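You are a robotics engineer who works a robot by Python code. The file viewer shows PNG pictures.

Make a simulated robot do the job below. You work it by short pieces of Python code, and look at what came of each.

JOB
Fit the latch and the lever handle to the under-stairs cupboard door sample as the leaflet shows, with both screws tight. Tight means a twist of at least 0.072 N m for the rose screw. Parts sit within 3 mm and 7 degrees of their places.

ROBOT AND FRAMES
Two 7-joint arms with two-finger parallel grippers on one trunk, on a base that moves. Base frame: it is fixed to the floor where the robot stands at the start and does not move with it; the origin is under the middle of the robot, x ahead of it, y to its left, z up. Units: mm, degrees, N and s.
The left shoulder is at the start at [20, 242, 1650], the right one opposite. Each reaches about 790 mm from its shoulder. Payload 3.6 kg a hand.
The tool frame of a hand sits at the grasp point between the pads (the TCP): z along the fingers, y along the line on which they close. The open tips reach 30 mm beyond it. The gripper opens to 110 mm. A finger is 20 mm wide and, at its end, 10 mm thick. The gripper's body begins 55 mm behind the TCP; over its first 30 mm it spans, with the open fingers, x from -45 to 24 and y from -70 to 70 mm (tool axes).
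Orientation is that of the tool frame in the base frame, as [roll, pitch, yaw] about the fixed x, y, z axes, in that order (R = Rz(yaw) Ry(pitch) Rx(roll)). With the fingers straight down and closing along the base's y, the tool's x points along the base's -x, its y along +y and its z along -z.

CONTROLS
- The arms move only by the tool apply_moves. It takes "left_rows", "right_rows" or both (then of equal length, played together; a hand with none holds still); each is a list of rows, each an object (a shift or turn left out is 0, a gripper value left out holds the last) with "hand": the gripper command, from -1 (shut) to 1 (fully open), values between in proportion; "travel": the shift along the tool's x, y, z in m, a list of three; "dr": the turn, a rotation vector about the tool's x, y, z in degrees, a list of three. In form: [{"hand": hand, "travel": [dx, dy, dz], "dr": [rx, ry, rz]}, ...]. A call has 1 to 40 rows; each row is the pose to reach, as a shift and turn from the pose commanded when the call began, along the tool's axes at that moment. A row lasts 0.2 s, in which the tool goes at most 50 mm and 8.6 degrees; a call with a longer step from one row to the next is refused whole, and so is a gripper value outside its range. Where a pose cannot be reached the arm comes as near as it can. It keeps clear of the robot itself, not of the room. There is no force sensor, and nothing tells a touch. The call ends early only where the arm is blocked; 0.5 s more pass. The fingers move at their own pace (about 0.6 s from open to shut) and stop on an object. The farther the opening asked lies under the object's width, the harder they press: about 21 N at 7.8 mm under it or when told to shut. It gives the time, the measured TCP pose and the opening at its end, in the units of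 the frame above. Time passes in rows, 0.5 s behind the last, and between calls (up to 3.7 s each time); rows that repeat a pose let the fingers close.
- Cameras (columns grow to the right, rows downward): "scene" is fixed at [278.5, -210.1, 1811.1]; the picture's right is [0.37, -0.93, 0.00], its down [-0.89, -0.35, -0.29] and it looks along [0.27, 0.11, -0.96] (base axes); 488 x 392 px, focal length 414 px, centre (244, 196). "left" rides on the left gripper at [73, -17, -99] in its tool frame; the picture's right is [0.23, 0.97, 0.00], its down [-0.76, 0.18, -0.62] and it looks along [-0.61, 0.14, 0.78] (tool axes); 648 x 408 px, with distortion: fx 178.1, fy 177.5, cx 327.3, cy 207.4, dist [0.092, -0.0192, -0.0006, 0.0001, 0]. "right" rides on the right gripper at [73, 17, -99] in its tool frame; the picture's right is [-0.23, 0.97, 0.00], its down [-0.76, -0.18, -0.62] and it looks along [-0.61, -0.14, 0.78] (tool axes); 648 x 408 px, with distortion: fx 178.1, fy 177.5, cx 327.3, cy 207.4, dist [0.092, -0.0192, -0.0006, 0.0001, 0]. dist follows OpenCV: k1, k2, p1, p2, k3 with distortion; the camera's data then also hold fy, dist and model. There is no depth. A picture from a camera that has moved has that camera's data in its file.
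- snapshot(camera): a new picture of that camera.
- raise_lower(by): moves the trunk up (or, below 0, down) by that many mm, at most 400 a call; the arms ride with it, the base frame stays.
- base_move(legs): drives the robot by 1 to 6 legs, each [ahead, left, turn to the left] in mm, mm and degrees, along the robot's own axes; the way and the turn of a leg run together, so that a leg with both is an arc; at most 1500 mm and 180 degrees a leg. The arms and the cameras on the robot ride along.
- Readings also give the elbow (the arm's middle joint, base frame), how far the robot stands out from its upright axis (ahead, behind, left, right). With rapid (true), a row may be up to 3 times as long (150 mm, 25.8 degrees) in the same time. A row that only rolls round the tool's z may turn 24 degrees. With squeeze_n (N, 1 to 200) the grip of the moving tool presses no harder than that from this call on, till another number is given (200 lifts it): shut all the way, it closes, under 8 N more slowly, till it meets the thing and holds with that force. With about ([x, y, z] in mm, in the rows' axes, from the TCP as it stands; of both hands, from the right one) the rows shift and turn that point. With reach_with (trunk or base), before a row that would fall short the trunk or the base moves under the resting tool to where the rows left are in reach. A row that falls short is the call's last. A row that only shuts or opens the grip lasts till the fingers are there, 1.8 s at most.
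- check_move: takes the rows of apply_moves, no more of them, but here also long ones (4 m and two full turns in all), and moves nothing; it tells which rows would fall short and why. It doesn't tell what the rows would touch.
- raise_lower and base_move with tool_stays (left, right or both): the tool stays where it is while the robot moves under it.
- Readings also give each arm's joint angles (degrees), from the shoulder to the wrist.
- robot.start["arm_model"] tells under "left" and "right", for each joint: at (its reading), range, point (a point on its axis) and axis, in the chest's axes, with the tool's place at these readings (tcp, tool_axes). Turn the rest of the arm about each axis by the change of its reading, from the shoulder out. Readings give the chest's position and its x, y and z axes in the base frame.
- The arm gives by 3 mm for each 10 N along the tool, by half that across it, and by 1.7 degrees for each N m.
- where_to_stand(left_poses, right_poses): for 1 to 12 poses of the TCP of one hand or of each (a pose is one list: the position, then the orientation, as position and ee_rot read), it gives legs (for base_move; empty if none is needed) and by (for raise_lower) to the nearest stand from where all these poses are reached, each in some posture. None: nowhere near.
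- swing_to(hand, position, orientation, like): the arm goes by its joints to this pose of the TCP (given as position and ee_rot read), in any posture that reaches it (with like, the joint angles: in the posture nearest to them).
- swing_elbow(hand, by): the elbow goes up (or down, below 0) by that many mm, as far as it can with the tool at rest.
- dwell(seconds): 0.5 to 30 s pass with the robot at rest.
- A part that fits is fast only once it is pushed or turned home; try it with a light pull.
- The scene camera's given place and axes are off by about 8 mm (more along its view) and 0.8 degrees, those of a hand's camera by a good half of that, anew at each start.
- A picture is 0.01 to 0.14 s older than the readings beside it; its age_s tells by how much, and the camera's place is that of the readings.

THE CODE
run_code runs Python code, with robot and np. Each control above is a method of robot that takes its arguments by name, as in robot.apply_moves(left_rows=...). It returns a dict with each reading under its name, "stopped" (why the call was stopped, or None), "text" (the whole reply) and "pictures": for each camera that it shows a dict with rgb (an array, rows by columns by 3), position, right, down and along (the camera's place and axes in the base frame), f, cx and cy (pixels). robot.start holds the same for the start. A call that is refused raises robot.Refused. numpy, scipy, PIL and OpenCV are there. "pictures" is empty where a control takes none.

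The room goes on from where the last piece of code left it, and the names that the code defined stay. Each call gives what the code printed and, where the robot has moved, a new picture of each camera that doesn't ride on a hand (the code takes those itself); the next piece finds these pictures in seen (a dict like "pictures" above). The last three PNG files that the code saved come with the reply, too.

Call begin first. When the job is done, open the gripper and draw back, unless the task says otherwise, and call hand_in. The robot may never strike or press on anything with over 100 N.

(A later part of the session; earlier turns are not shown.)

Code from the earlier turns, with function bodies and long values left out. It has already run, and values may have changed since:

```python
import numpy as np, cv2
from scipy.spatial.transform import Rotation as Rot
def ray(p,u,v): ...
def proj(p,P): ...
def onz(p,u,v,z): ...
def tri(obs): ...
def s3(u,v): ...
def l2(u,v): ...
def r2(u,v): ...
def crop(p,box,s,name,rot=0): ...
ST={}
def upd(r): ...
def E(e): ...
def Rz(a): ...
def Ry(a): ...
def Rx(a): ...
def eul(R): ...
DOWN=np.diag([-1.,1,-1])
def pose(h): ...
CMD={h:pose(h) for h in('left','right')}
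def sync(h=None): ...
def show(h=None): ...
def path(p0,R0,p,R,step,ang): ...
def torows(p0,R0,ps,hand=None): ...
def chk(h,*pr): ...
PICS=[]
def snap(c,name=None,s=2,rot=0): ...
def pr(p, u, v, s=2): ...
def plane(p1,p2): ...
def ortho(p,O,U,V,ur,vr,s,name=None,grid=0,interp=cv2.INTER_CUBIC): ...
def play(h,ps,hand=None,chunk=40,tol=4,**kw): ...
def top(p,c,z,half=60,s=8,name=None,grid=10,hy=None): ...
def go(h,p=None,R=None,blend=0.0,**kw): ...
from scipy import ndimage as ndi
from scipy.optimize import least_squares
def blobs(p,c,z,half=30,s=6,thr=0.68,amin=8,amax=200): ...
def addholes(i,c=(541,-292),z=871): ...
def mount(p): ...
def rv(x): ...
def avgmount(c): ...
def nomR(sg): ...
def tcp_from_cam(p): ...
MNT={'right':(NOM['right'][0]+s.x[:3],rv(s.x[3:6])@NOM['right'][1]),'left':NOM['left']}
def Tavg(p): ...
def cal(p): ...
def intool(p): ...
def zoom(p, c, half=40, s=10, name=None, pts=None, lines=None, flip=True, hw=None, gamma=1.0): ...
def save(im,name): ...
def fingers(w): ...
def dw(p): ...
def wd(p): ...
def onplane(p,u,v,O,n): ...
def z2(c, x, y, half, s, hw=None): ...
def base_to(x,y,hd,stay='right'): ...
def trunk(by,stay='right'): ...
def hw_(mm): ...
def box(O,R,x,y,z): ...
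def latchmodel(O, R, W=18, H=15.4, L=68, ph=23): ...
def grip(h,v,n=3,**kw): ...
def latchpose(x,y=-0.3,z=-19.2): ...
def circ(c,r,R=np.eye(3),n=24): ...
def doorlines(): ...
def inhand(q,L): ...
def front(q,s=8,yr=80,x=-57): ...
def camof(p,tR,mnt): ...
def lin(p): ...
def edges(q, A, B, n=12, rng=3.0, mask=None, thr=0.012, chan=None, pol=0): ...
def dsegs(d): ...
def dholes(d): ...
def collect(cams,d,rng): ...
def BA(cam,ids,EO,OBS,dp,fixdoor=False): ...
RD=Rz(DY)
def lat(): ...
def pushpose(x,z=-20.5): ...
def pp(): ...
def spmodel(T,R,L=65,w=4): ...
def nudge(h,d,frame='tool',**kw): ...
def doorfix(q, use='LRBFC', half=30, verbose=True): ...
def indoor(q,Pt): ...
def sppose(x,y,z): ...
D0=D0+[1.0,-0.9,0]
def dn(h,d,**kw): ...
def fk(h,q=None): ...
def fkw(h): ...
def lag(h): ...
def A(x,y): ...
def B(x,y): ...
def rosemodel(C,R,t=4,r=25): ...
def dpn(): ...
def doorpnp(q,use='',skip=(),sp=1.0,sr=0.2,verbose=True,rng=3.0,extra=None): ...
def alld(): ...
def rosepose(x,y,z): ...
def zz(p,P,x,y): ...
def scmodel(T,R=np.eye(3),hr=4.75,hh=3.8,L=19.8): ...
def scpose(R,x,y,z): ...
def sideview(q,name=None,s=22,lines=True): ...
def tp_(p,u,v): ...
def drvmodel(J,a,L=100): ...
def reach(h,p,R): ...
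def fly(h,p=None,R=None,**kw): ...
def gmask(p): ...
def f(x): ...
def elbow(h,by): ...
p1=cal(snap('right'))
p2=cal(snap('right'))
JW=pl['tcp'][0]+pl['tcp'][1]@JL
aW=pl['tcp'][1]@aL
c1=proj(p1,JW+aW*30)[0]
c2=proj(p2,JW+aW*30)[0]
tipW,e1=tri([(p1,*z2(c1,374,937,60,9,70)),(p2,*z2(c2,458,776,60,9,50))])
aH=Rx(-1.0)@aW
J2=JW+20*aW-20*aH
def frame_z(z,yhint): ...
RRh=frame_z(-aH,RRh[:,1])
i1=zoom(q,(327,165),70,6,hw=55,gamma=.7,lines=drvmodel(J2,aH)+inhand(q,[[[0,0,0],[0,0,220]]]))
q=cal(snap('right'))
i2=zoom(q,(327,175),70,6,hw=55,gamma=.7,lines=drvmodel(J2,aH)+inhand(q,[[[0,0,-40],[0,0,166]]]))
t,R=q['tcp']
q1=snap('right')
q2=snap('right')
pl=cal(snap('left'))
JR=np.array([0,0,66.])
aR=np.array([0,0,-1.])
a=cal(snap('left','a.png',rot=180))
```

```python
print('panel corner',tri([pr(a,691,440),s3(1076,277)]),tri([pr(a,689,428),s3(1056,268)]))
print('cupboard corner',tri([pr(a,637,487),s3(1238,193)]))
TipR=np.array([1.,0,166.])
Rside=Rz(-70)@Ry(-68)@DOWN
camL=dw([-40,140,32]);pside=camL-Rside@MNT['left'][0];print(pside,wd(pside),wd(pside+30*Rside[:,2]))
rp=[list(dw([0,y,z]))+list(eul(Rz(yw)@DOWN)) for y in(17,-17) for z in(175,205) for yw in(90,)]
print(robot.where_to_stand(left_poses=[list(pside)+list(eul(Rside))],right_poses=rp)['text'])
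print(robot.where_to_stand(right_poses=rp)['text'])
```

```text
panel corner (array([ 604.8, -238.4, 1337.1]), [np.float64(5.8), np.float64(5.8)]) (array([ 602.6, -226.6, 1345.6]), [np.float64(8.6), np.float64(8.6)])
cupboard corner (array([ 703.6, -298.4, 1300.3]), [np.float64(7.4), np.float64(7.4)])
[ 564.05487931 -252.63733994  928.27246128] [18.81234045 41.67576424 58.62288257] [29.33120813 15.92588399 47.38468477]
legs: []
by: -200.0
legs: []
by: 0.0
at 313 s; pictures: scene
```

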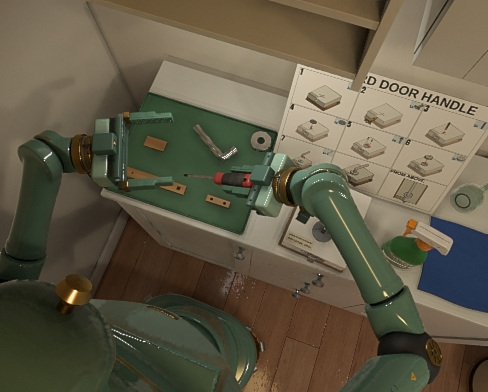

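```python
def boxpts(x,y,z,n=7):
    g=np.meshgrid(np.linspace(*x,n),np.linspace(*y,n*2),np.linspace(*z,n));return np.stack([a.ravel() for a in g],1)
HANDPTS=np.vstack([boxpts((-10,10),(-18,18),(-55,30)),boxpts((-45,24),(-72,72),(-85,-55)),boxpts((-48,48),(-72,72),(-135,-85)),boxpts((-50,50),(-50,50),(-240,-135)),boxpts((45,95),(-42,8),(-140,-90))])
def clear(p,R):
    P=(HANDPTS@R.T+p-D0)@RD;best=1e9
    for y in(17,-17):
        r=np.hypot(P[:,0],P[:,1]-y)
        for z0,z1,rad in[(0,112,10),(108,148,17),(144,233,36),(228,450,102)]:
            dz=np.maximum(0,np.maximum(z0-P[:,2],P[:,2]-z1));best=min(best,np.hypot(np.maximum(r-rad,0),dz).min())
    dx=np.maximum(0,np.maximum(-72-P[:,0],P[:,0]-123));dy=np.maximum(0,np.abs(P[:,1])-75);dz=np.maximum(0,P[:,2])
    return best,np.sqrt(dx**2+dy**2+dz**2).min(),P[:,2].min()
res=[]
for cx in(-130,-115,-100,-85,-70):
  for cy in(40,60,80,100,120):
    for cz in(30,):
      for yw in(-110,-100,-90,-80,-70,-60):
        for tl in(60,70,80):
            R=Rz(yw)@Ry(-tl)@DOWN;p=dw([cx,cy,cz])-R@MNT['left'][0]
            c=clear(p,R);q=camof(PICS[128],(p,R),MNT['left']);uv=proj(q,[dw([0,17,10]),dw([0,-17,10]),dw([0,17,11]),dw([0,-17,11])])
            if c[0]>22 and c[1]>14 and uv[:2,0].max()<600 and uv[:2,0].min()>360 and 40<uv[:2,1].min() and uv[:2,1].max()<215:
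                res.append((np.linalg.norm(uv[3]-uv[1]),np.linalg.norm(uv[2]-uv[0]),cx,cy,yw,tl,*c,*uv[0],*uv[1]))
res.sort(reverse=True);np.set_printoptions(suppress=True,linewidth=200);print(np.array(res[:14]).round(1))
```

```text
[[   2.     2.7 -130.   120.   -90.    80.    27.3   56.     1.7  560.9  117.1  501.   114.5]
 [   1.8    2.3 -100.   120.   -80.    80.    28.3   49.3    1.7  455.9   97.2  416.5   97.3]
 [   1.7    2.2 -130.   100.   -70.    80.    32.8   48.5    1.7  471.2  102.5  424.1   99.8]
 [   1.7    2.3 -115.   120.   -80.    80.    31.9   52.9    1.7  475.   103.   432.5  102. ]
 [   1.7    2.2 -130.   120.   -80.    80.    36.7   59.7    1.7  492.7  108.4  447.7  106.4]
 [   1.6    2.  -115.   120.   -70.    80.    22.3   57.2    1.7  426.6   95.6  391.1   93.9]
 [   1.5    1.9 -130.   120.   -70.    80.    36.8   63.8    1.7  441.   100.8  404.3   98.5]
 [   1.5    2.1 -130.   120.  -100.    60.    27.7   44.1    3.3  588.5  191.2  518.4  188.9]
 [   1.5    2.  -130.   120.   -90.    70.    25.7   44.5    2.1  528.5  152.9  475.5  151.1]
 [   1.4    1.8 -100.   120.   -80.    70.    24.4   40.9    2.1  433.6  137.   399.2  137. ]
 [   1.4    1.7 -130.   100.   -70.    70.    26.4   40.9    2.1  447.6  141.3  406.1  139. ]
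 [   1.3    1.7 -115.   120.   -80.    70.    25.9   40.9    2.1  451.   141.7  413.8  140.9]
 [   1.3    1.7 -130.   120.   -80.    70.    29.1   40.9    2.1  467.2  146.1  427.6  144.5]
 [   1.3    1.6 -115.   120.   -70.    70.    22.3   40.9    2.1  407.9  135.7  376.6  134.4]]
at 313 s; pictures: none, as the robot has not moved
```

```python
Rside=Rz(-85)@Ry(-78)@DOWN;pside=dw([-130,120,30])-Rside@MNT['left'][0];print(pside,clear(pside,Rside))
fly('left',[450,20,1060],Rside,hand=-1);show('left')
trunk(70,'both')
fly('right',[535,-170,1065],Rz(90)@Ry(-30)@DOWN);show('right')
base_to(90,-110,0,'both')
fly('right',dw([0,17,166+55]),Rz(90)@DOWN);show('right')
fly('left',[425,-120,975],Rside);show('left')
fly('left',pside,Rside,step=20);show('left')
pl=cal(snap('left','a.png',rot=180));q=cal(snap('right','b.png',rot=180))
```

```text
[ 444.90333595 -273.61536254  945.53596197] (np.float64(29.014746700096822), np.float64(58.42070075886878), np.float64(1.6744133600599296))
left at [ 449.4   20.1 1060.2] err [-0.6  0.1  0.2] rot err [-0.2 -0.2 -0. ] open 0.0 q [2.0, 18.4, -7.8, 121.4, 115.4, -89.6, -33.1]
left [449.4, 20.1, 1060.2] [179.2, 78.2, 94.2] open 0.0 q [2.0, 18.4, -7.8, 121.4, 115.4, -89.6, -33.1] elb [172.0, 282.7, 1003.3]
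trunk None [119.8, -56.9, 1367.6] [491.0, 286.0, 371.0, 454.0]
left [449.3, 18.5, 1058.9] [179.3, 78.3, 94.5] open 0.0 q [-1.7, 13.6, -7.0, 108.6, 115.3, -92.1, -46.4] elb [150.1, 253.0, 1062.9]
right [537.0, -92.5, 1022.1] [179.6, 53.8, -90.4] open 33.0 q [37.6, 29.7, -53.4, 90.6, 107.0, -66.8, -40.1] elb [315.8, -433.0, 1147.0]
right at [ 534.3 -170.7 1065.8] err [-0.7 -0.7  0.8] rot err [ 0.  -0.4 -0.2] open 33.0 q [52.2, 40.6, -62.2, 103.4, 103.9, -84.9, -13.7]
right [534.3, -170.7, 1065.8] [-179.5, 30.0, -89.9] open 33.0 q [52.2, 40.6, -62.2, 103.4, 103.9, -84.9, -13.7] elb [341.8, -480.5, 1214.7]
base None [92.7, -110.7, -0.3] [498.0, 302.0, 407.0, 455.0] chest [103.0, -111.0, 1367.5]
left [449.8, 19.3, 1058.8] [179.3, 78.2, 94.2] open 0.0 q [0.4, 19.6, -3.1, 103.9, 124.7, -95.8, -48.1] elb [148.3, 233.9, 1072.0]
right [535.2, -170.5, 1067.1] [-179.7, 30.2, -90.0] open 33.0 q [55.0, 31.3, -64.7, 97.4, 100.8, -85.2, -9.9] elb [354.1, -493.1, 1208.8]
right at [ 544.7 -277.6 1091.8] err [ 0.4 -1.   1.2] rot err [-0.1  0.1  0.1] open 33.0 q [71.9, 36.1, -78.6, 98.8, 110.6, -112.1, 7.1]
right [544.7, -277.6, 1091.8] [179.9, -0.1, -89.9] open 33.0 q [71.9, 36.1, -78.6, 98.8, 110.6, -112.1, 7.1] elb [378.4, -515.0, 1281.3]
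left at [ 425.2 -119.6  975.6] err [0.2 0.4 0.6] rot err [-0.3 -0.2 -0.1] open 0.0 q [-2.8, -0.7, -10.9, 92.2, 102.7, -87.8, -63.5]
left [425.2, -119.6, 975.6] [179.1, 78.3, 94.0] open 0.0 q [-2.8, -0.7, -10.9, 92.2, 102.7, -87.8, -63.5] elb [124.8, 121.3, 1051.4]
left at [ 445.7 -273.2  945.4] err [ 0.8  0.4 -0.1] rot err [-0.1 -0.1 -0. ] open 0.0 q [14.5, -5.1, -39.8, 65.5, 102.8, -52.3, -81.0]
left [445.7, -273.2, 945.4] [179.5, 78.1, 94.5] open 0.0 q [14.5, -5.1, -39.8, 65.5, 102.8, -52.3, -81.0] elb [214.3, 82.6, 1072.7]
pic 129 left
pic 130 right
at 325 s; pictures: scene, a.png, b.png
```

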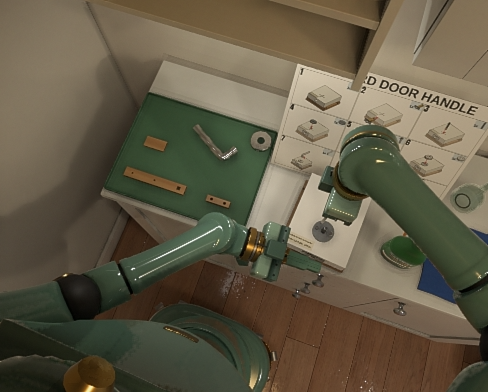

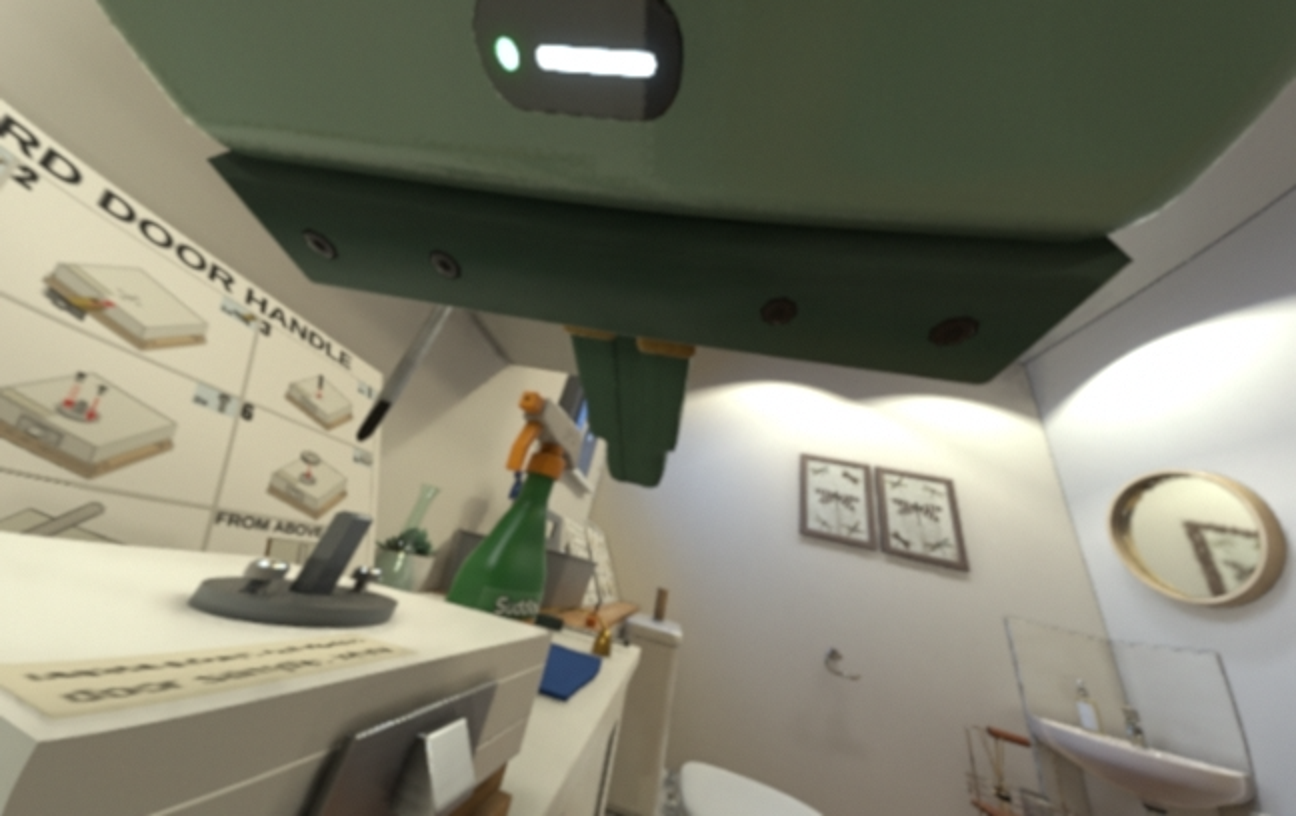

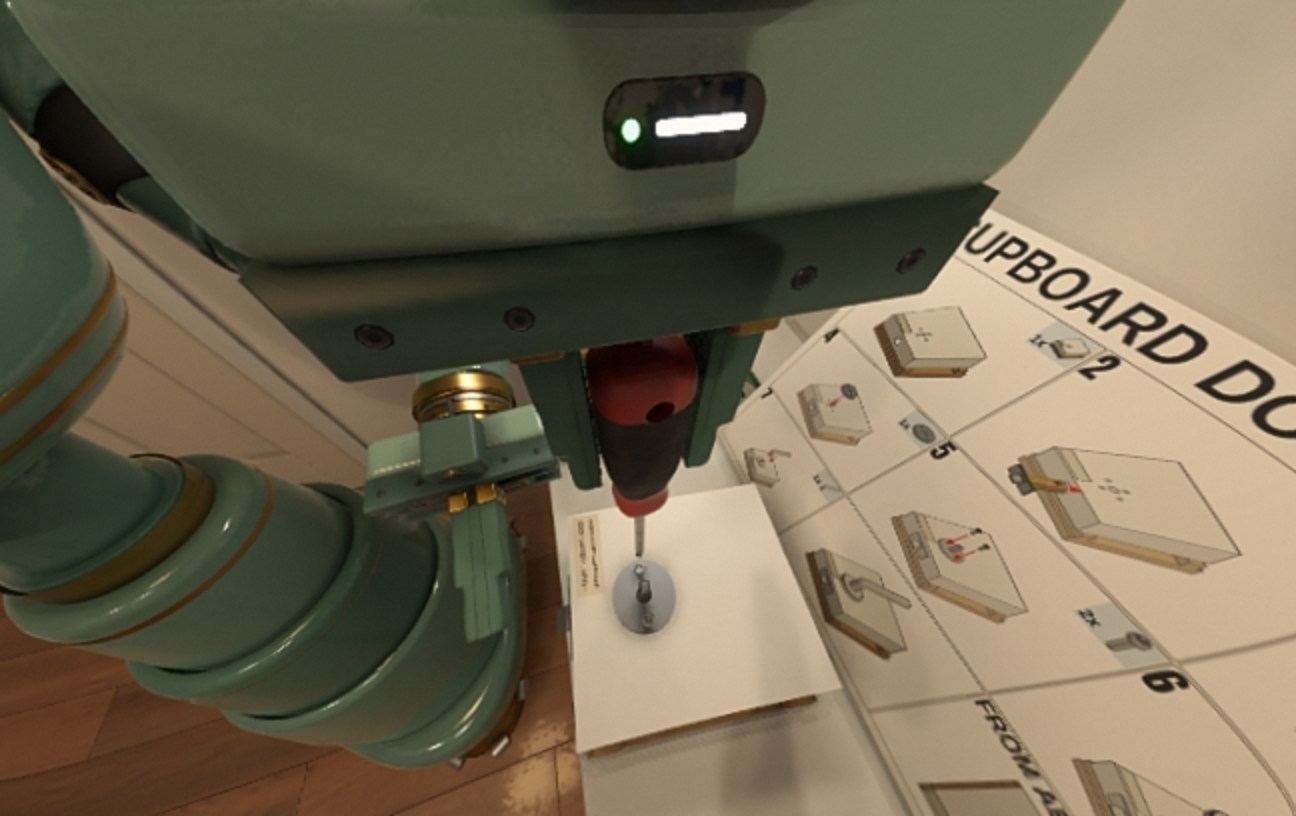

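```python
LC=doorpnp(pl);print(wd(LC['position']))
def lsnap():
    p=snap('left');return camof(p,LC['tcp'],MNT['left'])
def svaxes(y):
    d=dw([0,y,0])-LC['position'];d[2]=0;d/=np.linalg.norm(d);return d,np.array([d[1],-d[0],0])
def sv(q,y,s=14,w=11,zr=(2,32),marks=True):
    d,u=svaxes(y)
    im=ortho(q,dw([0,y,0]),u,[0,0,-1],(-w,w),(-zr[1],-zr[0]),s).copy();im=(255*(im/255.)**0.8).astype(np.uint8)
    if marks:
        for z in range(zr[0]+2-zr[0]%2,zr[1],2):
            v=int(round((zr[1]-z)*s));cv2.line(im,(0,v),(8,v),(0,0,255),1);cv2.putText(im,str(z),(10,v+4),0,0.35,(0,0,255),1)
        for k in range(0,im.shape[0],10):cv2.line(im,(w*s,k),(w*s,k+2),(255,0,0),1)
    return im
def yawR(a):return RD@Rz(a)@DOWN
def roll(a0,a1,pf,step=20,**kw):
    n=int(np.ceil(abs(a1-a0)/step));ps=[(pf(a),yawR(a)) for a in np.linspace(a0,a1,n+1)[1:]]
    return play('right',ps,**kw)
P0=dw([0,17,166+21])
fly('right',P0,yawR(90),step=8)
ims=[];DATA=[];a0=90
for a1 in(90,0,-45,45,135,180,225):
    if a1!=a0:
        r=roll(a0,a1,lambda a:P0)
        if r.get('off'):break
    a0=a1;q=lsnap();qr=cal(snap('right'));DATA.append((a1,q,qr));ims.append(sv(q,17));print(a1,ST['right_joint angles'],(pose('right')[0]-P0).round(1))
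while len(ims)%4:ims.append(ims[0]*0)
save(np.vstack([np.hstack(ims[i:i+4]) for i in range(0,len(ims),4)]),'a.png')
```

```text
pnp n 47 0 corr [ 1.33 -0.55 -1.14 -0.1  -0.28 -0.07] rms 0.87
[-126.64955315  119.26136027   27.55921945]
right at [ 543.  -275.3 1054.7] err [-1.3  1.3 -1.9] rot err [-0. -0.  0.] open 33.0 q [67.6, 35.2, -78.8, 96.8, 104.6, -108.1, 6.3]
pic 131 left
pic 132 right
90 [67.6, 35.2, -78.8, 96.8, 104.6, -108.1, 6.3] [-1.3  1.3 -1.9]
pic 133 left
pic 134 right
0 [72.7, 35.7, -85.8, 96.5, 105.5, -102.2, 94.7] [-1.5  0.5  0.2]
pic 135 left
pic 136 right
-45 [75.8, 35.8, -90.3, 96.6, 105.8, -98.5, 139.2] [-1.4  0.1 -0.1]
pic 137 left
pic 138 right
45 [70.7, 35.4, -83.1, 96.3, 105.1, -104.4, 50.6] [-1.1  0.7 -0.2]
pic 139 left
pic 140 right
135 [64.8, 34.6, -74.8, 96.6, 104.1, -111.6, -37.6] [-1.1 -1.4 -0.3]
pic 141 left
pic 142 right
180 [62.4, 34.0, -71.5, 96.4, 103.9, -114.5, -82.2] [-0.2  2.1 -0.5]
pic 143 left
pic 144 right
225 [59.3, 33.1, -67.0, 96.7, 103.8, -118.9, -126.0] [-2.   0.2 -1.8]
at 334 s; pictures: scene, a.png
```

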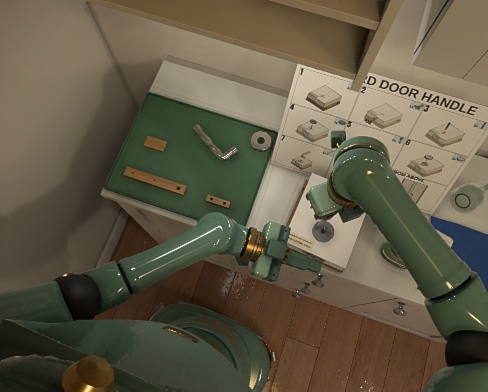

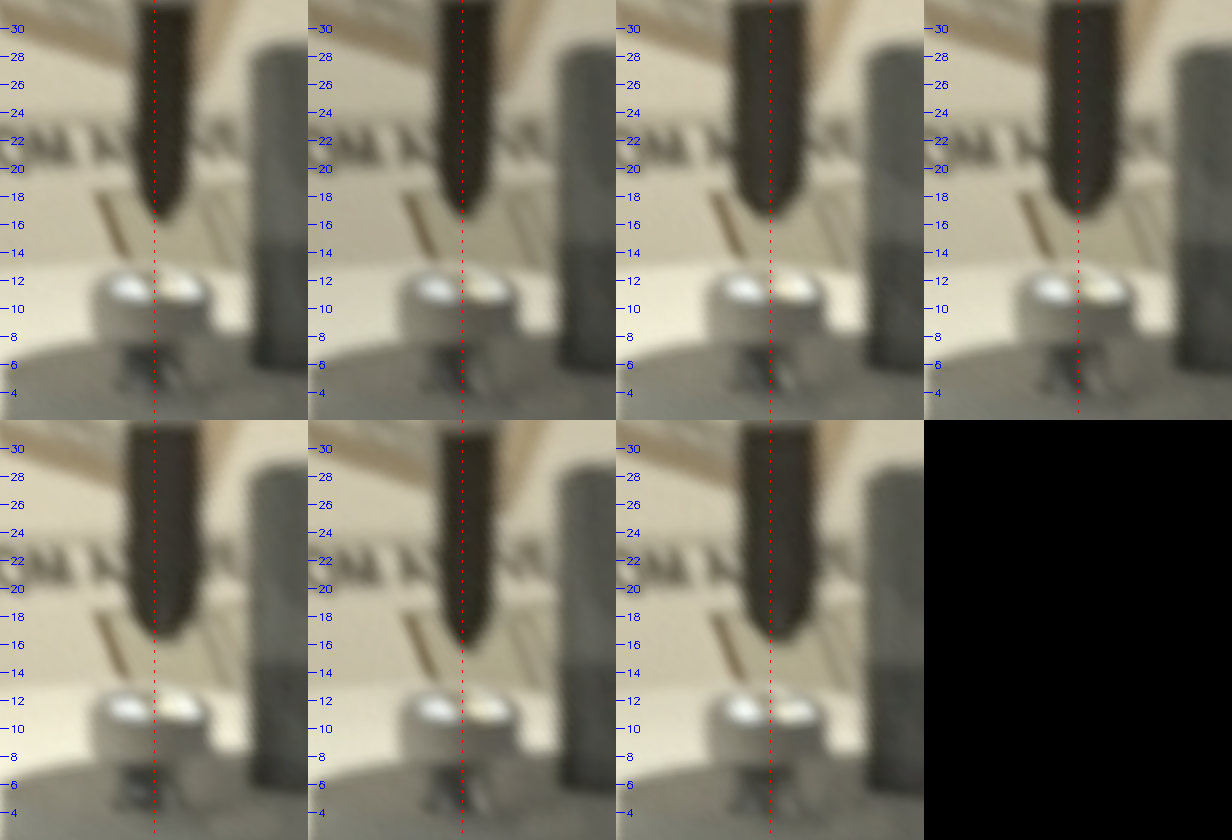

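```python
TipR=np.array([0,0,170.3]);ims=[]
for a1,q,qr in DATA:
    c=doorpnp(qr,verbose=False);print(a1,indoor(c,TipR).round(2))
    ims.append(zoom(c,(327.5,125),12,14,hw=11,gamma=.8,lines=[circ(dw([0,17,12.3]),4.5)],pts=[c['tcp'][0]+c['tcp'][1]@TipR]))
while len(ims)%4:ims.append(ims[0]*0)
save(np.vstack([np.hstack(ims[i:i+4]) for i in range(0,len(ims),4)]),'a.png')
print(svaxes(17)[0]@RD,svaxes(17)[1]@RD)
```

```text
90 [-0.76 17.04 15.39]
0 [-1.11 16.97 16.  ]
-45 [-0.53 16.41 15.31]
45 [-0.62 16.84 15.58]
135 [ 0.22 15.81 15.11]
180 [-0.49 16.94 14.6 ]
225 [-1.28 16.69 15.2 ]
[ 0.77803879 -0.62821623  0.        ] [-0.62821623 -0.77803879  0.        ]
at 334 s; pictures: a.png
```

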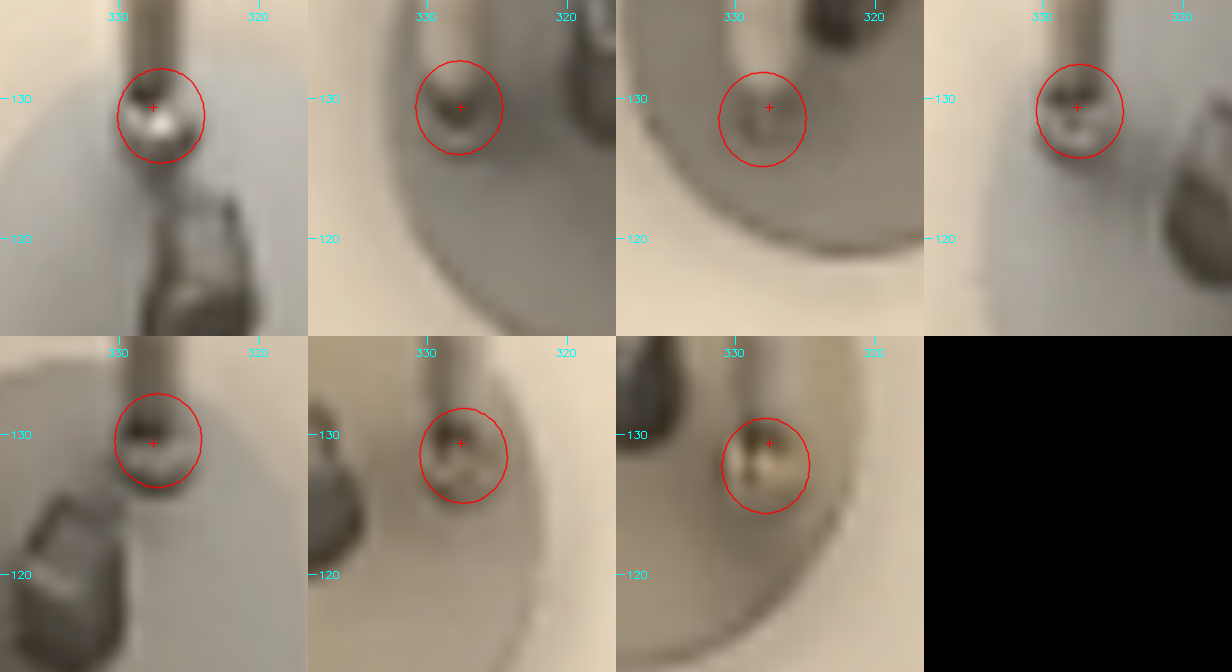

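```python
PS=P0+RD@[0.55,0.2,0];ZT0=16.0   # commanded tip height at P0
def PZ(z,P=None):return (PS if P is None else P)+[0,0,z-ZT0]
def mark(q,y):
    # height of the black tip's upper end, and the shaft's side offset
    d,u=svaxes(y);s=10
    im=ortho(q,dw([0,y,0]),u,[0,0,-1],(-6,6),(-40,-14),s).astype(float).mean(2)
    w=np.clip(75-im[:,15:105],0,None);rows=slice(190,240)
    ww=w[rows];off=(ww.sum(0)*np.arange(15,105)).sum()/max(ww.sum(),1e-6)/s-6
    c=int(round((off+6)*s));pr_=im[:,max(c-8,0):c+8].mean(1);g=ndi.gaussian_filter1d(pr_,6,order=1)
    k=int(np.argmin(g[10:220]))+10
    return round(40-k/s,2),round(off,2)
print([mark(q,17) for _,q,_ in DATA])
ims=[]
for z in(13,12,11,10,9,8):
    go('right',PZ(z),step=1.5,quiet=True);q=lsnap();print(z,mark(q,17),(pose('right')[0]-PZ(z)).round(1));ims.append(sv(q,17,zr=(2,34)))
while len(ims)%3:ims.append(ims[0]*0)
save(np.vstack([np.hstack(ims[i:i+3]) for i in range(0,len(ims),3)]),'a.png')
```

```text
[(31.8, np.float64(0.51)), (32.2, np.float64(0.08)), (32.0, np.float64(-0.11)), (32.0, np.float64(0.28)), (31.7, np.float64(0.71)), (31.2, np.float64(0.3)), (31.7, np.float64(0.65))]
pic 145 left
13 (28.6, np.float64(0.08)) [-0.6 -0.9 -0.8]
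pic 146 left
12 (27.8, np.float64(0.36)) [-1.5  1.  -0.9]
pic 147 left
11 (27.0, np.float64(0.18)) [-0.6  0.1 -0.6]
pic 148 left
10 (26.6, np.float64(0.08)) [-2.   0.9  0.3]
pic 149 left
9 (26.0, np.float64(-0.18)) [-1.1  0.9 -0.3]
pic 150 left
8 (25.9, np.float64(-0.21)) [-1.2  0.6  0.6]
at 338 s; pictures: scene, a.png
```

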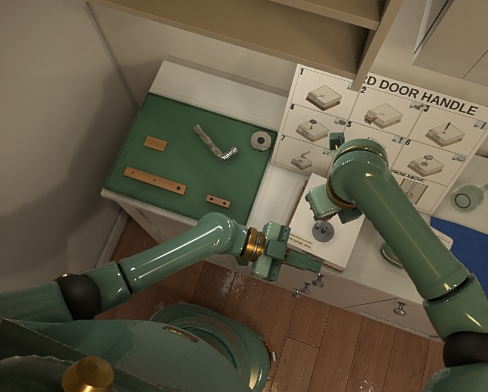

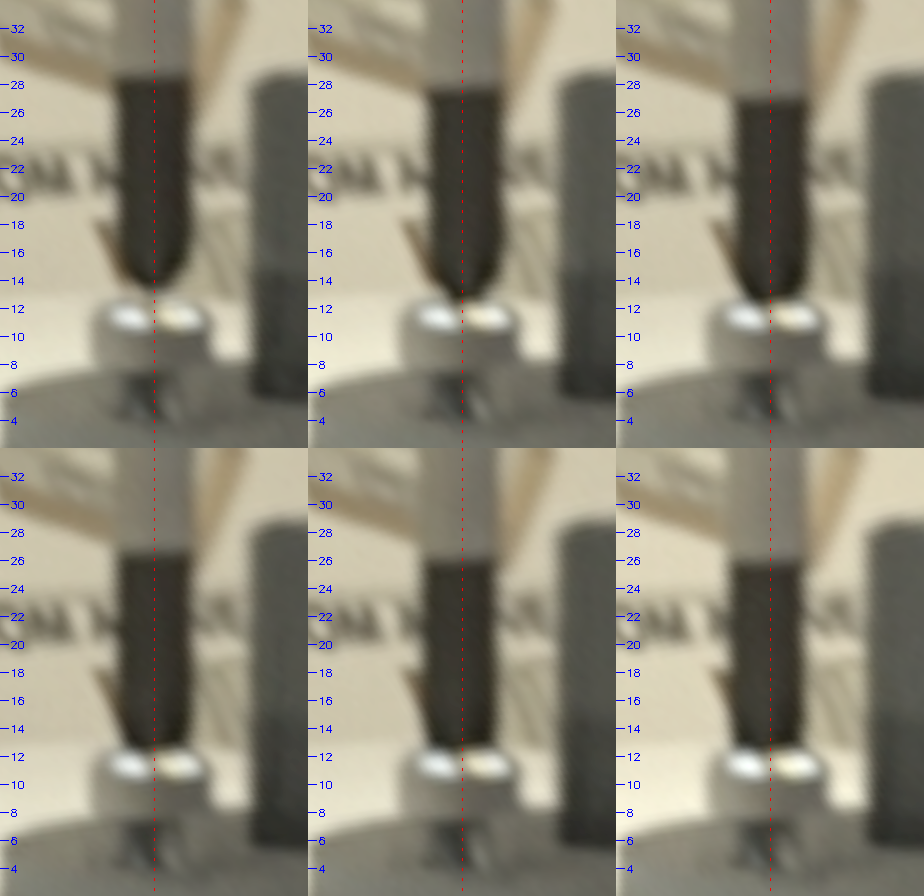

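```python
HREF=snap('right')
def hole(p):
    im=p['rgb'][185:222,295:360].astype(float);r=im[...,0]
    m=ndi.gaussian_filter(r,0.8);
    red=(im[...,0]>im[...,1]*1.25)
    # hanging hole: darkest spot within the red cap's lower edge
    sub=m[8:24,8:45];v,u=np.unravel_index(np.argmin(ndi.gaussian_filter(im[...,1],1.5)[8:24,8:45]),sub.shape)
    g=im[...,1];w=np.clip(g[v+8,u+8]+10-g,0,None);yy,xx=np.mgrid[:g.shape[0],:g.shape[1]];w*=((yy-v-8)**2/36+(xx-u-8)**2/100<1)
    return round(295+(w*xx).sum()/w.sum(),2),round(185+(w*yy).sum()/w.sum(),2)
print(hole(HREF),hole(PICS[126]))
YAW=225
def stroke(y,zf,a_end,da=30,step=10,P=None,show_=True):
    global YAW
    ims=[]
    while YAW>a_end+1e-6:
        a1=max(YAW-da,a_end);r=roll(YAW,a1,lambda a:PZ(zf(a),P),step=step,tol=9);YAW=a1
        q=lsnap();qr=snap('right');pm,Rm=pose('right')
        print('yaw',YAW,'zcmd',round(zf(YAW),2),'mark',mark(q,y),'hole',hole(qr),'rot err',np.degrees(Rot.from_matrix(Rm@CMD['right'][1].T).as_rotvec()).round(1),'open',ST['right_opening'])
        ims.append(sv(q,y,s=12,zr=(2,30),w=10))
        if r.get('off'):break
    return ims
def sheet(ims,n=5,name='a.png'):
    ims=list(ims)
    while len(ims)%n:ims.append(ims[0]*0)
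    save(np.vstack([np.hstack(ims[i:i+n]) for i in range(0,len(ims),n)]),name)
import io,contextlib
_snap=snap
def snap(*a,**k):
    with contextlib.redirect_stdout(io.StringIO()):return _snap(*a,**k)
ims=stroke(17,lambda a:7.5-(225-a)/360*0.7,-45);sheet(ims)
```

```text
pic 151 right
(np.float64(313.6), np.float64(204.01)) (np.float64(316.08), np.float64(202.09))
yaw 195 zcmd 7.44 mark (24.7, np.float64(0.07)) hole (np.float64(314.39), np.float64(203.39)) rot err [ 0.1 -0.1 -0.2] open 33.0
yaw 165 zcmd 7.38 mark (24.7, np.float64(-0.11)) hole (np.float64(315.86), np.float64(202.38)) rot err [ 0.1 -0.4 -0.3] open 32.7
yaw 135 zcmd 7.33 mark (24.6, np.float64(0.03)) hole (np.float64(318.7), np.float64(201.61)) rot err [ 0.1 -0.1 -0.1] open 32.7
yaw 105 zcmd 7.27 mark (24.6, np.float64(0.43)) hole (np.float64(320.19), np.float64(200.83)) rot err [ 0.  -0.1  0.1] open 32.7
yaw 75 zcmd 7.21 mark (24.6, np.float64(-0.28)) hole (np.float64(318.95), np.float64(201.69)) rot err [ 0.2 -0.1 -0.3] open 32.7
yaw 45 zcmd 7.15 mark (24.4, np.float64(-0.27)) hole (np.float64(317.03), np.float64(201.88)) rot err [-0.3 -0.6 -0.4] open 32.7
yaw 15 zcmd 7.09 mark (24.3, np.float64(0.19)) hole (np.float64(315.96), np.float64(202.73)) rot err [ 0.1 -0.3 -0.4] open 32.7
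yaw -15 zcmd 7.03 mark (24.1, np.float64(-0.5)) hole (np.float64(315.98), np.float64(203.68)) rot err [-0.1 -0.3 -0.1] open 32.7
yaw -45 zcmd 6.97 mark (24.1, np.float64(-0.16)) hole (np.float64(319.51), np.float64(202.6)) rot err [ 0.1 -0.4 -0.4] open 32.7
at 347 s; pictures: scene, a.png
```

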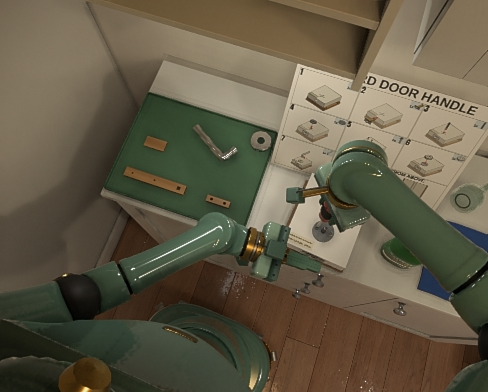

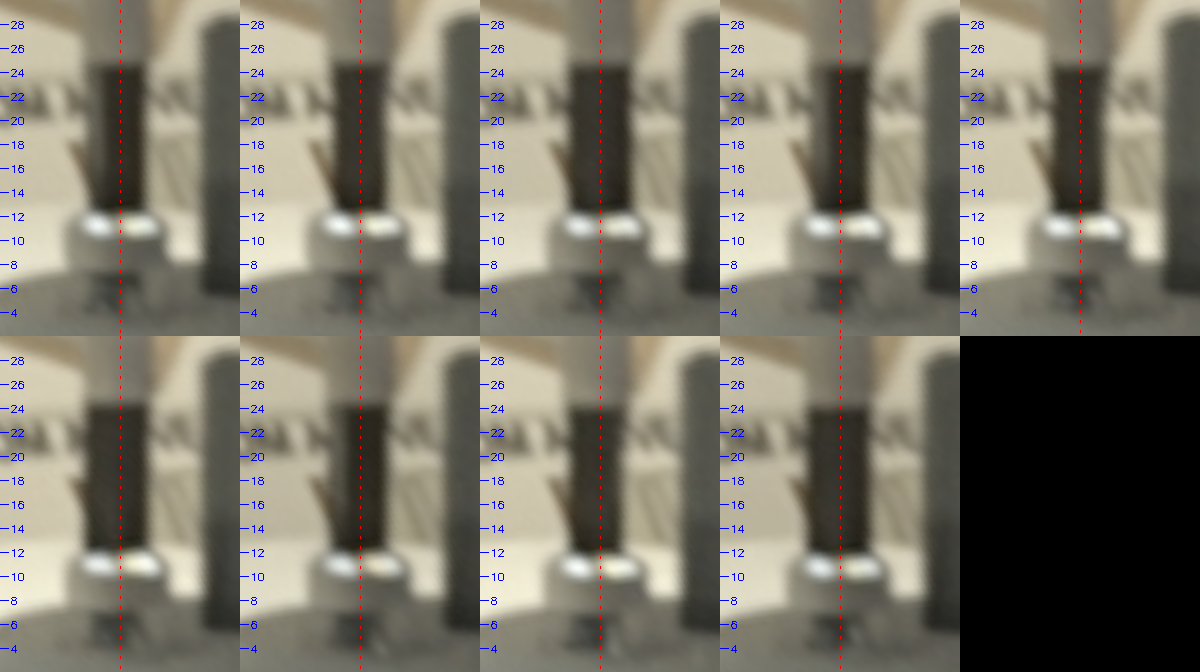

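```python
def back(y,zc,P=None,a_to=225):
    global YAW
    roll(YAW,YAW+3,lambda a:CMD['right'][0].copy(),step=3,tol=9);YAW+=3
    go('right',PZ(17,P),step=4,quiet=True,tol=9)
    roll(YAW,a_to+3,lambda a:PZ(17,P),step=22);YAW=a_to+3
    go('right',PZ(zc+3,P),step=3,quiet=True,hold=1);go('right',PZ(zc,P),step=1.5,quiet=True,tol=9)
    print('re-entered',mark(lsnap(),y))
def hcrop(p):return zoom(intool(p['id']),(322,205),14,8,hw=22,gamma=.6)
hs=[hcrop(PICS[126]),hcrop(HREF),hcrop(PICS[-1])];ims=[]
zc=6.7
for k in range(2):
    back(17,zc);z0=zc
    ims+=stroke(17,lambda a:z0-(228-a)/360*0.8,-45,da=91,step=13);zc-=0.6;hs.append(hcrop(PICS[-1]))
sheet(ims,6);sheet(hs,4,'b.png')
```

```text
re-entered (24.2, np.float64(-0.35))
yaw 137 zcmd 6.5 mark (24.1, np.float64(-0.11)) hole (np.float64(319.37), np.float64(201.29)) rot err [-0.1 -0.3 -0.1] open 32.7
yaw 46 zcmd 6.3 mark (23.7, np.float64(-0.47)) hole (np.float64(317.07), np.float64(201.89)) rot err [ 0.1 -0.2 -0.1] open 32.7
yaw -45 zcmd 6.09 mark (23.5, np.float64(-0.31)) hole (np.float64(319.82), np.float64(202.39)) rot err [-0.   0.  -0.2] open 32.7
re-entered (23.6, np.float64(-0.26))
yaw 137 zcmd 5.9 mark (23.4, np.float64(-0.15)) hole (np.float64(319.03), np.float64(201.51)) rot err [ 0.1 -0.4 -0.4] open 32.7
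yaw 46 zcmd 5.7 mark (23.3, np.float64(-0.05)) hole (np.float64(317.65), np.float64(201.36)) rot err [ 0.3 -0.  -0.3] open 32.7
yaw -45 zcmd 5.49 mark (22.9, np.float64(-0.39)) hole (np.float64(319.95), np.float64(202.08)) rot err [ 0.1 -0.4 -0.2] open 32.7
at 371 s; pictures: scene, a.png, b.png
```

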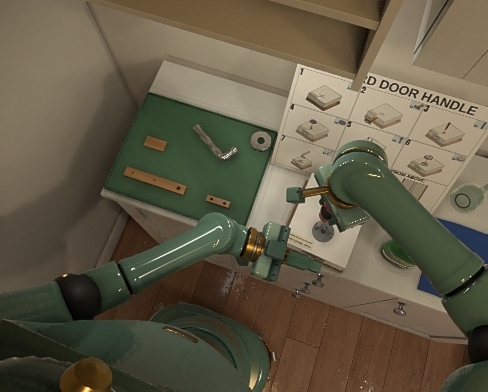

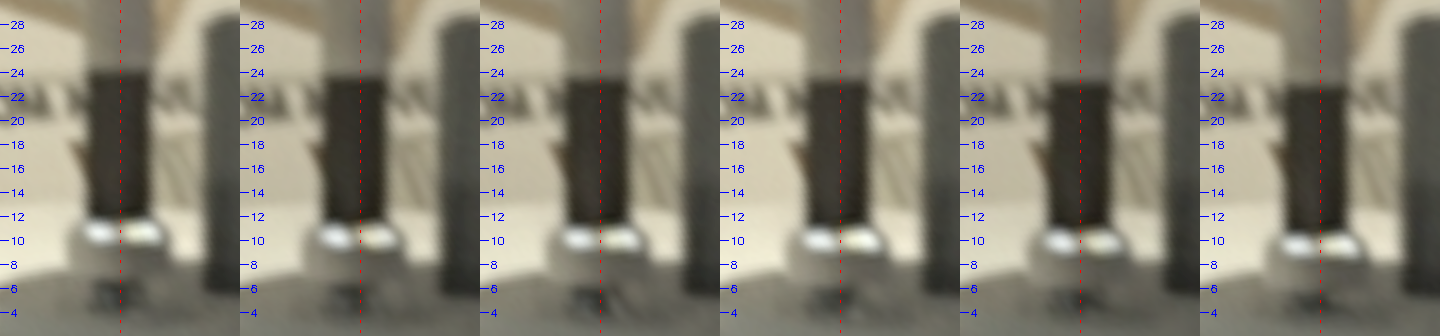

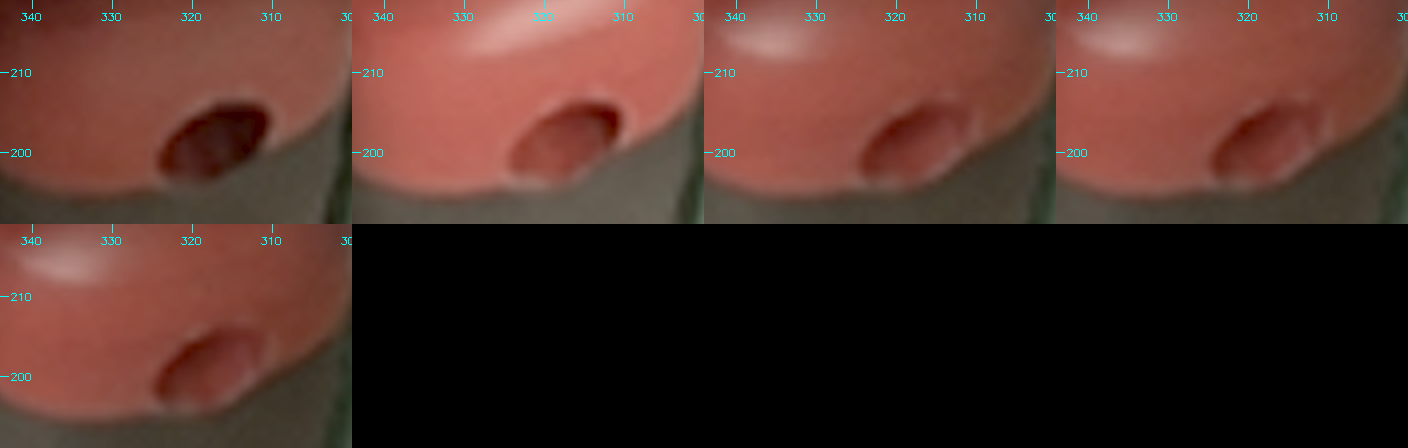

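```python
back(17,zc);z0=zc
ims=stroke(17,lambda a:z0-(228-a)/360*0.8,-45,da=91,step=13);zc-=0.6;hs=[hcrop(PICS[-1])]
zc-=1.0
back(17,zc);z0=zc
def careful(y,zf,a_end,da=20,P=None):
    global YAW
    ims=[];hs=[];prev=mark(lsnap(),y)[0];best=prev
    while YAW>a_end+1e-6:
        ims+=stroke(y,zf,max(YAW-da,a_end),da=da,step=7,P=P);hs.append(hcrop(PICS[-1]))
        m_=mark(camof(PICS[-2],LC['tcp'],MNT['left']),y)[0];best=min(best,m_)
        ez=np.degrees(Rot.from_matrix(pose('right')[1]@CMD['right'][1].T).as_rotvec())[2]
        if m_>best+0.35 or ez>0.45 or hslip(PICS[-1])>1.5:print('stop: sign of seating',m_,best,ez,hslip(PICS[-1]));break
    return ims,hs
def hedge(p):
    im=np.log(p['rgb'][188:216,296:362,0].astype(np.float32)+12)
    im=cv2.resize(im,None,fx=4,fy=4,interpolation=cv2.INTER_CUBIC);g=np.hypot(ndi.gaussian_filter(im,3,order=(0,1)),ndi.gaussian_filter(im,3,order=(1,0)));return np.minimum(g,0.012).astype(np.float32)
HT=hedge(PICS[126])[24:84,44:132]
def hslip(p):
    r=cv2.matchTemplate(hedge(p),HT,cv2.TM_CCOEFF_NORMED);v,u=np.unravel_index(np.argmax(r),r.shape);return (u-44)/4
print([hslip(p) for p in PICS[151:] if p['cam']=='right'])
i2,h2=careful(17,lambda a:z0-(228-a)/360*0.8,-45,da=30)
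sheet(ims+i2,6);sheet(hs+h2,4,'b.png')
```

```text
re-entered (25.9, np.float64(1.05))
yaw 137 zcmd 5.3 mark (25.6, np.float64(-1.42)) hole (np.float64(319.38), np.float64(200.79)) rot err [-0.1 -0.5  0. ] open 32.7
yaw 46 zcmd 5.1 mark (25.5, np.float64(-1.76)) hole (np.float64(318.11), np.float64(200.73)) rot err [-0.  -0.4 -0.1] open 32.7
yaw -45 zcmd 4.89 mark (25.0, np.float64(0.85)) hole (np.float64(319.72), np.float64(201.4)) rot err [-0.2 -0.3 -0.1] open 32.7
re-entered (25.1, np.float64(2.06))
[np.float64(0.0), np.float64(0.0), np.float64(0.0), np.float64(0.25), np.float64(0.25), np.float64(0.0), np.float64(0.25), np.float64(0.25), np.float64(0.0), np.float64(0.75), np.float64(0.5), np.float64(0.25), np.float64(1.0), np.float64(0.5), np.float64(0.25), np.float64(1.0), np.float64(0.5), np.float64(0.25), np.float64(1.0)]
yaw 198 zcmd 3.83 mark (25.0, np.float64(1.37)) hole (np.float64(314.5), np.float64(202.45)) rot err [ 0.2 -0.4  0. ] open 32.6
yaw 168 zcmd 3.77 mark (25.1, np.float64(-0.42)) hole (np.float64(316.1), np.float64(201.0)) rot err [-0.  -0.5 -0.3] open 32.6
yaw 138 zcmd 3.7 mark (25.0, np.float64(-1.71)) hole (np.float64(318.87), np.float64(200.42)) rot err [ 0.1 -0.5 -0.2] open 32.6
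yaw 108 zcmd 3.63 mark (24.7, np.float64(-2.55)) hole (np.float64(319.01), np.float64(199.78)) rot err [-0.2 -0.4 -0.1] open 32.6
yaw 78 zcmd 3.57 mark (24.7, np.float64(-3.31)) hole (np.float64(318.35), np.float64(201.03)) rot err [ 0.1 -0.4 -0.3] open 32.6
yaw 48 zcmd 3.5 mark (24.8, np.float64(-2.59)) hole (np.float64(316.75), np.float64(201.6)) rot err [-0.1 -0.4 -0.1] open 32.6
yaw 18 zcmd 3.43 mark (24.8, np.float64(-1.97)) hole (np.float64(316.48), np.float64(201.98)) rot err [-0.2 -0.3 -0.2] open 32.6
yaw -12 zcmd 3.37 mark (24.5, np.float64(-1.36)) hole (np.float64(316.06), np.float64(203.0)) rot err [-0.3 -0.5  0. ] open 32.6
yaw -42 zcmd 3.3 mark (24.5, np.float64(0.41)) hole (np.float64(320.21), np.float64(201.33)) rot err [ 0.1 -0.3 -0.2] open 32.6
yaw -45 zcmd 3.29 mark (24.5, np.float64(0.61)) hole (np.float64(320.38), np.float64(200.94)) rot err [-0.  -0.3  0. ] open 32.6
at 403 s; pictures: scene, a.png, b.png
```

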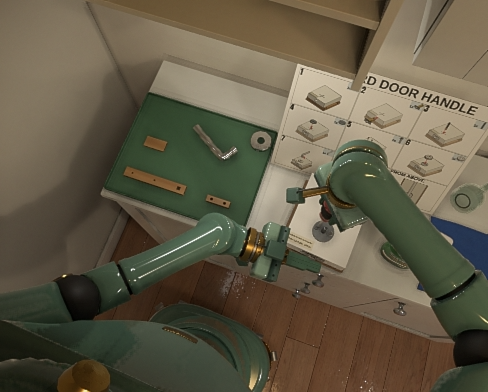

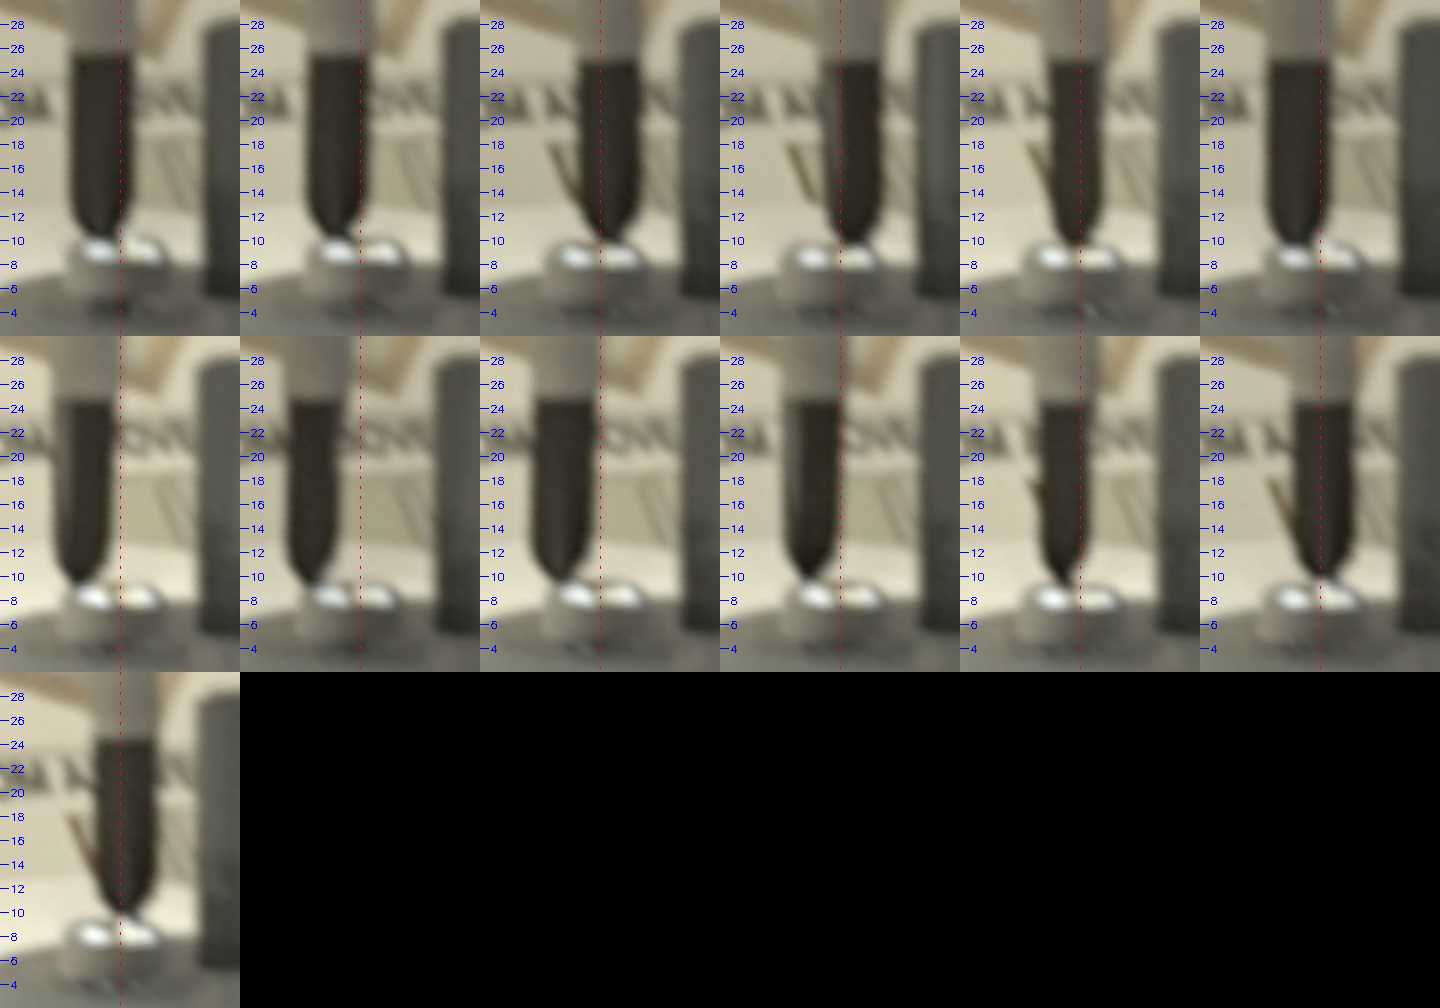

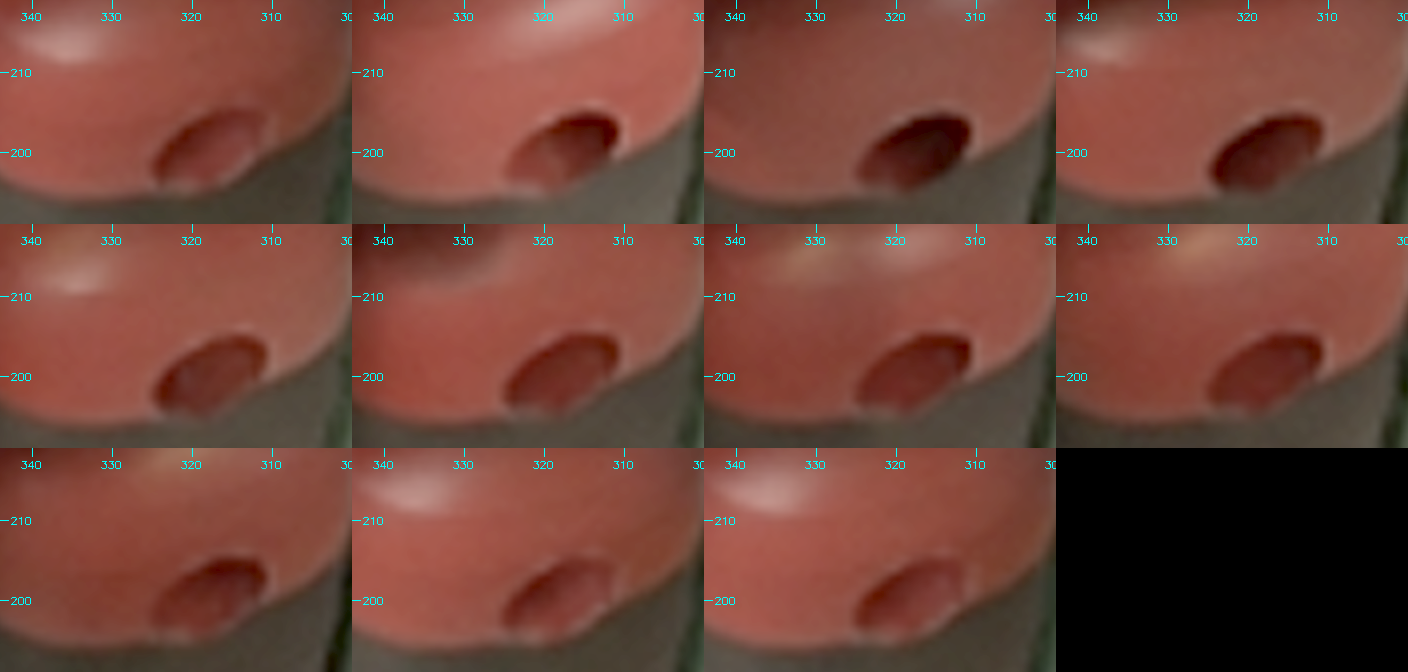

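```python
LREF=PICS[129]
def lsnap():
    p=snap('left');return lreg(p)
def lreg(p,verbose=False):
    c=proj(LC,dw([0,0,5]))[0];x0,y0=int(c[0]),int(c[1])
    g=lambda im:cv2.GaussianBlur(np.log(im.astype(np.float32).mean(2)+20),(0,0),0.8)
    A_=g(LREF['rgb']);B_=g(p['rgb']);mask=np.zeros(A_.shape,np.uint8)
    mask[y0-110:y0+45,x0-120:x0+110]=255
    for y in(17,-17):
        pts_=proj(LC,[dw([0,y,z]) for z in np.arange(4,80,2)])
        for k,uv in enumerate(pts_):cv2.circle(mask,(int(uv[0]),int(uv[1])),(24 if y>0 else 15),0,-1)
    M=np.eye(2,3,dtype=np.float32)
    _,M=cv2.findTransformECC(A_*1,B_*1,M,cv2.MOTION_TRANSLATION,(3,60,1e-6),mask,1) if False else (0,M)
    sel=mask>0;yy,xx=np.nonzero(sel)
    hp=lambda im:im-cv2.GaussianBlur(im,(0,0),4)
    A_=hp(A_);B_=hp(B_);a_=A_[sel]
    def f(x):return ndi.map_coordinates(B_,[yy+x[1]+x[3]*(yy-y0)/100,xx+x[0]+x[2]*(xx-x0)/100],order=1)-a_
    s_=least_squares(f,np.array([.01,.01,0,0]),loss='soft_l1',f_scale=0.03,diff_step=None,x_scale=1,max_nfev=12)
    q=camof(p,LC['tcp'],MNT['left']);q['cx']+=s_.x[0];q['cy']+=s_.x[1];q['shift']=s_.x
    if verbose:print('shift',s_.x.round(2))
    return q
for p in [p for p in PICS[131:] if p['cam']=='left'][::5]:print(p['id'],lreg(p)['shift'].round(2))
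go('right',PZ(17),step=4,quiet=True,tol=9)
def survey(y,P=None,yaws=(-45,45,135,225),zt=17):
    global YAW
    out=[];ims=[];ims2=[]
    for a1 in yaws:
        if a1!=YAW:roll(YAW,a1,lambda a:PZ(zt,P),step=22);YAW=a1
        q=lsnap();c=doorpnp(cal(snap('right')),verbose=False);m_=mark(q,y);ax_=indoor(c,np.array([0,0,170.3]))
        out.append((a1,m_,ax_));print(a1,m_,ax_.round(2));ims.append(sv(q,y,s=12,zr=(2,34),w=12));ims2.append(zoom(intool(c['id']),(327.5,137),16,9,hw=16,gamma=.8,pts=[[0,0,170.3]],lines=[[[0,0,70],[0,0,150]]]))
    sheet(ims,4);sheet(ims2,4,'b.png');return out
out=survey(17)
```

```text
131 [ 0.27 -0.45  0.11  0.71]
141 [ 0.42 -0.52  0.2   0.8 ]
148 [ 0.45 -0.55  0.2   0.76]
156 [ 0.32 -0.62  0.01  0.42]
166 [ 0.98 -0.71  0.42  0.77]
175 [ 0.49 -0.69  0.14  0.76]
184 [ 1.44 -0.77  0.51  0.34]
192 [ 1.95 -0.88  0.63 -0.  ]
201 [ 2.54 -0.98  1.03  0.42]
211 [ 1.37 -0.91  0.18  0.07]
-45 (33.4, np.float64(1.06)) [-0.35 16.86 16.21]
45 (33.6, np.float64(-2.78)) [-0.83 16.85 16.43]
135 (34.2, np.float64(-0.79)) [-0.86 16.65 16.79]
225 (33.3, np.float64(2.77)) [-0.52 17.45 15.93]
at 408 s; pictures: scene, a.png, b.png
```

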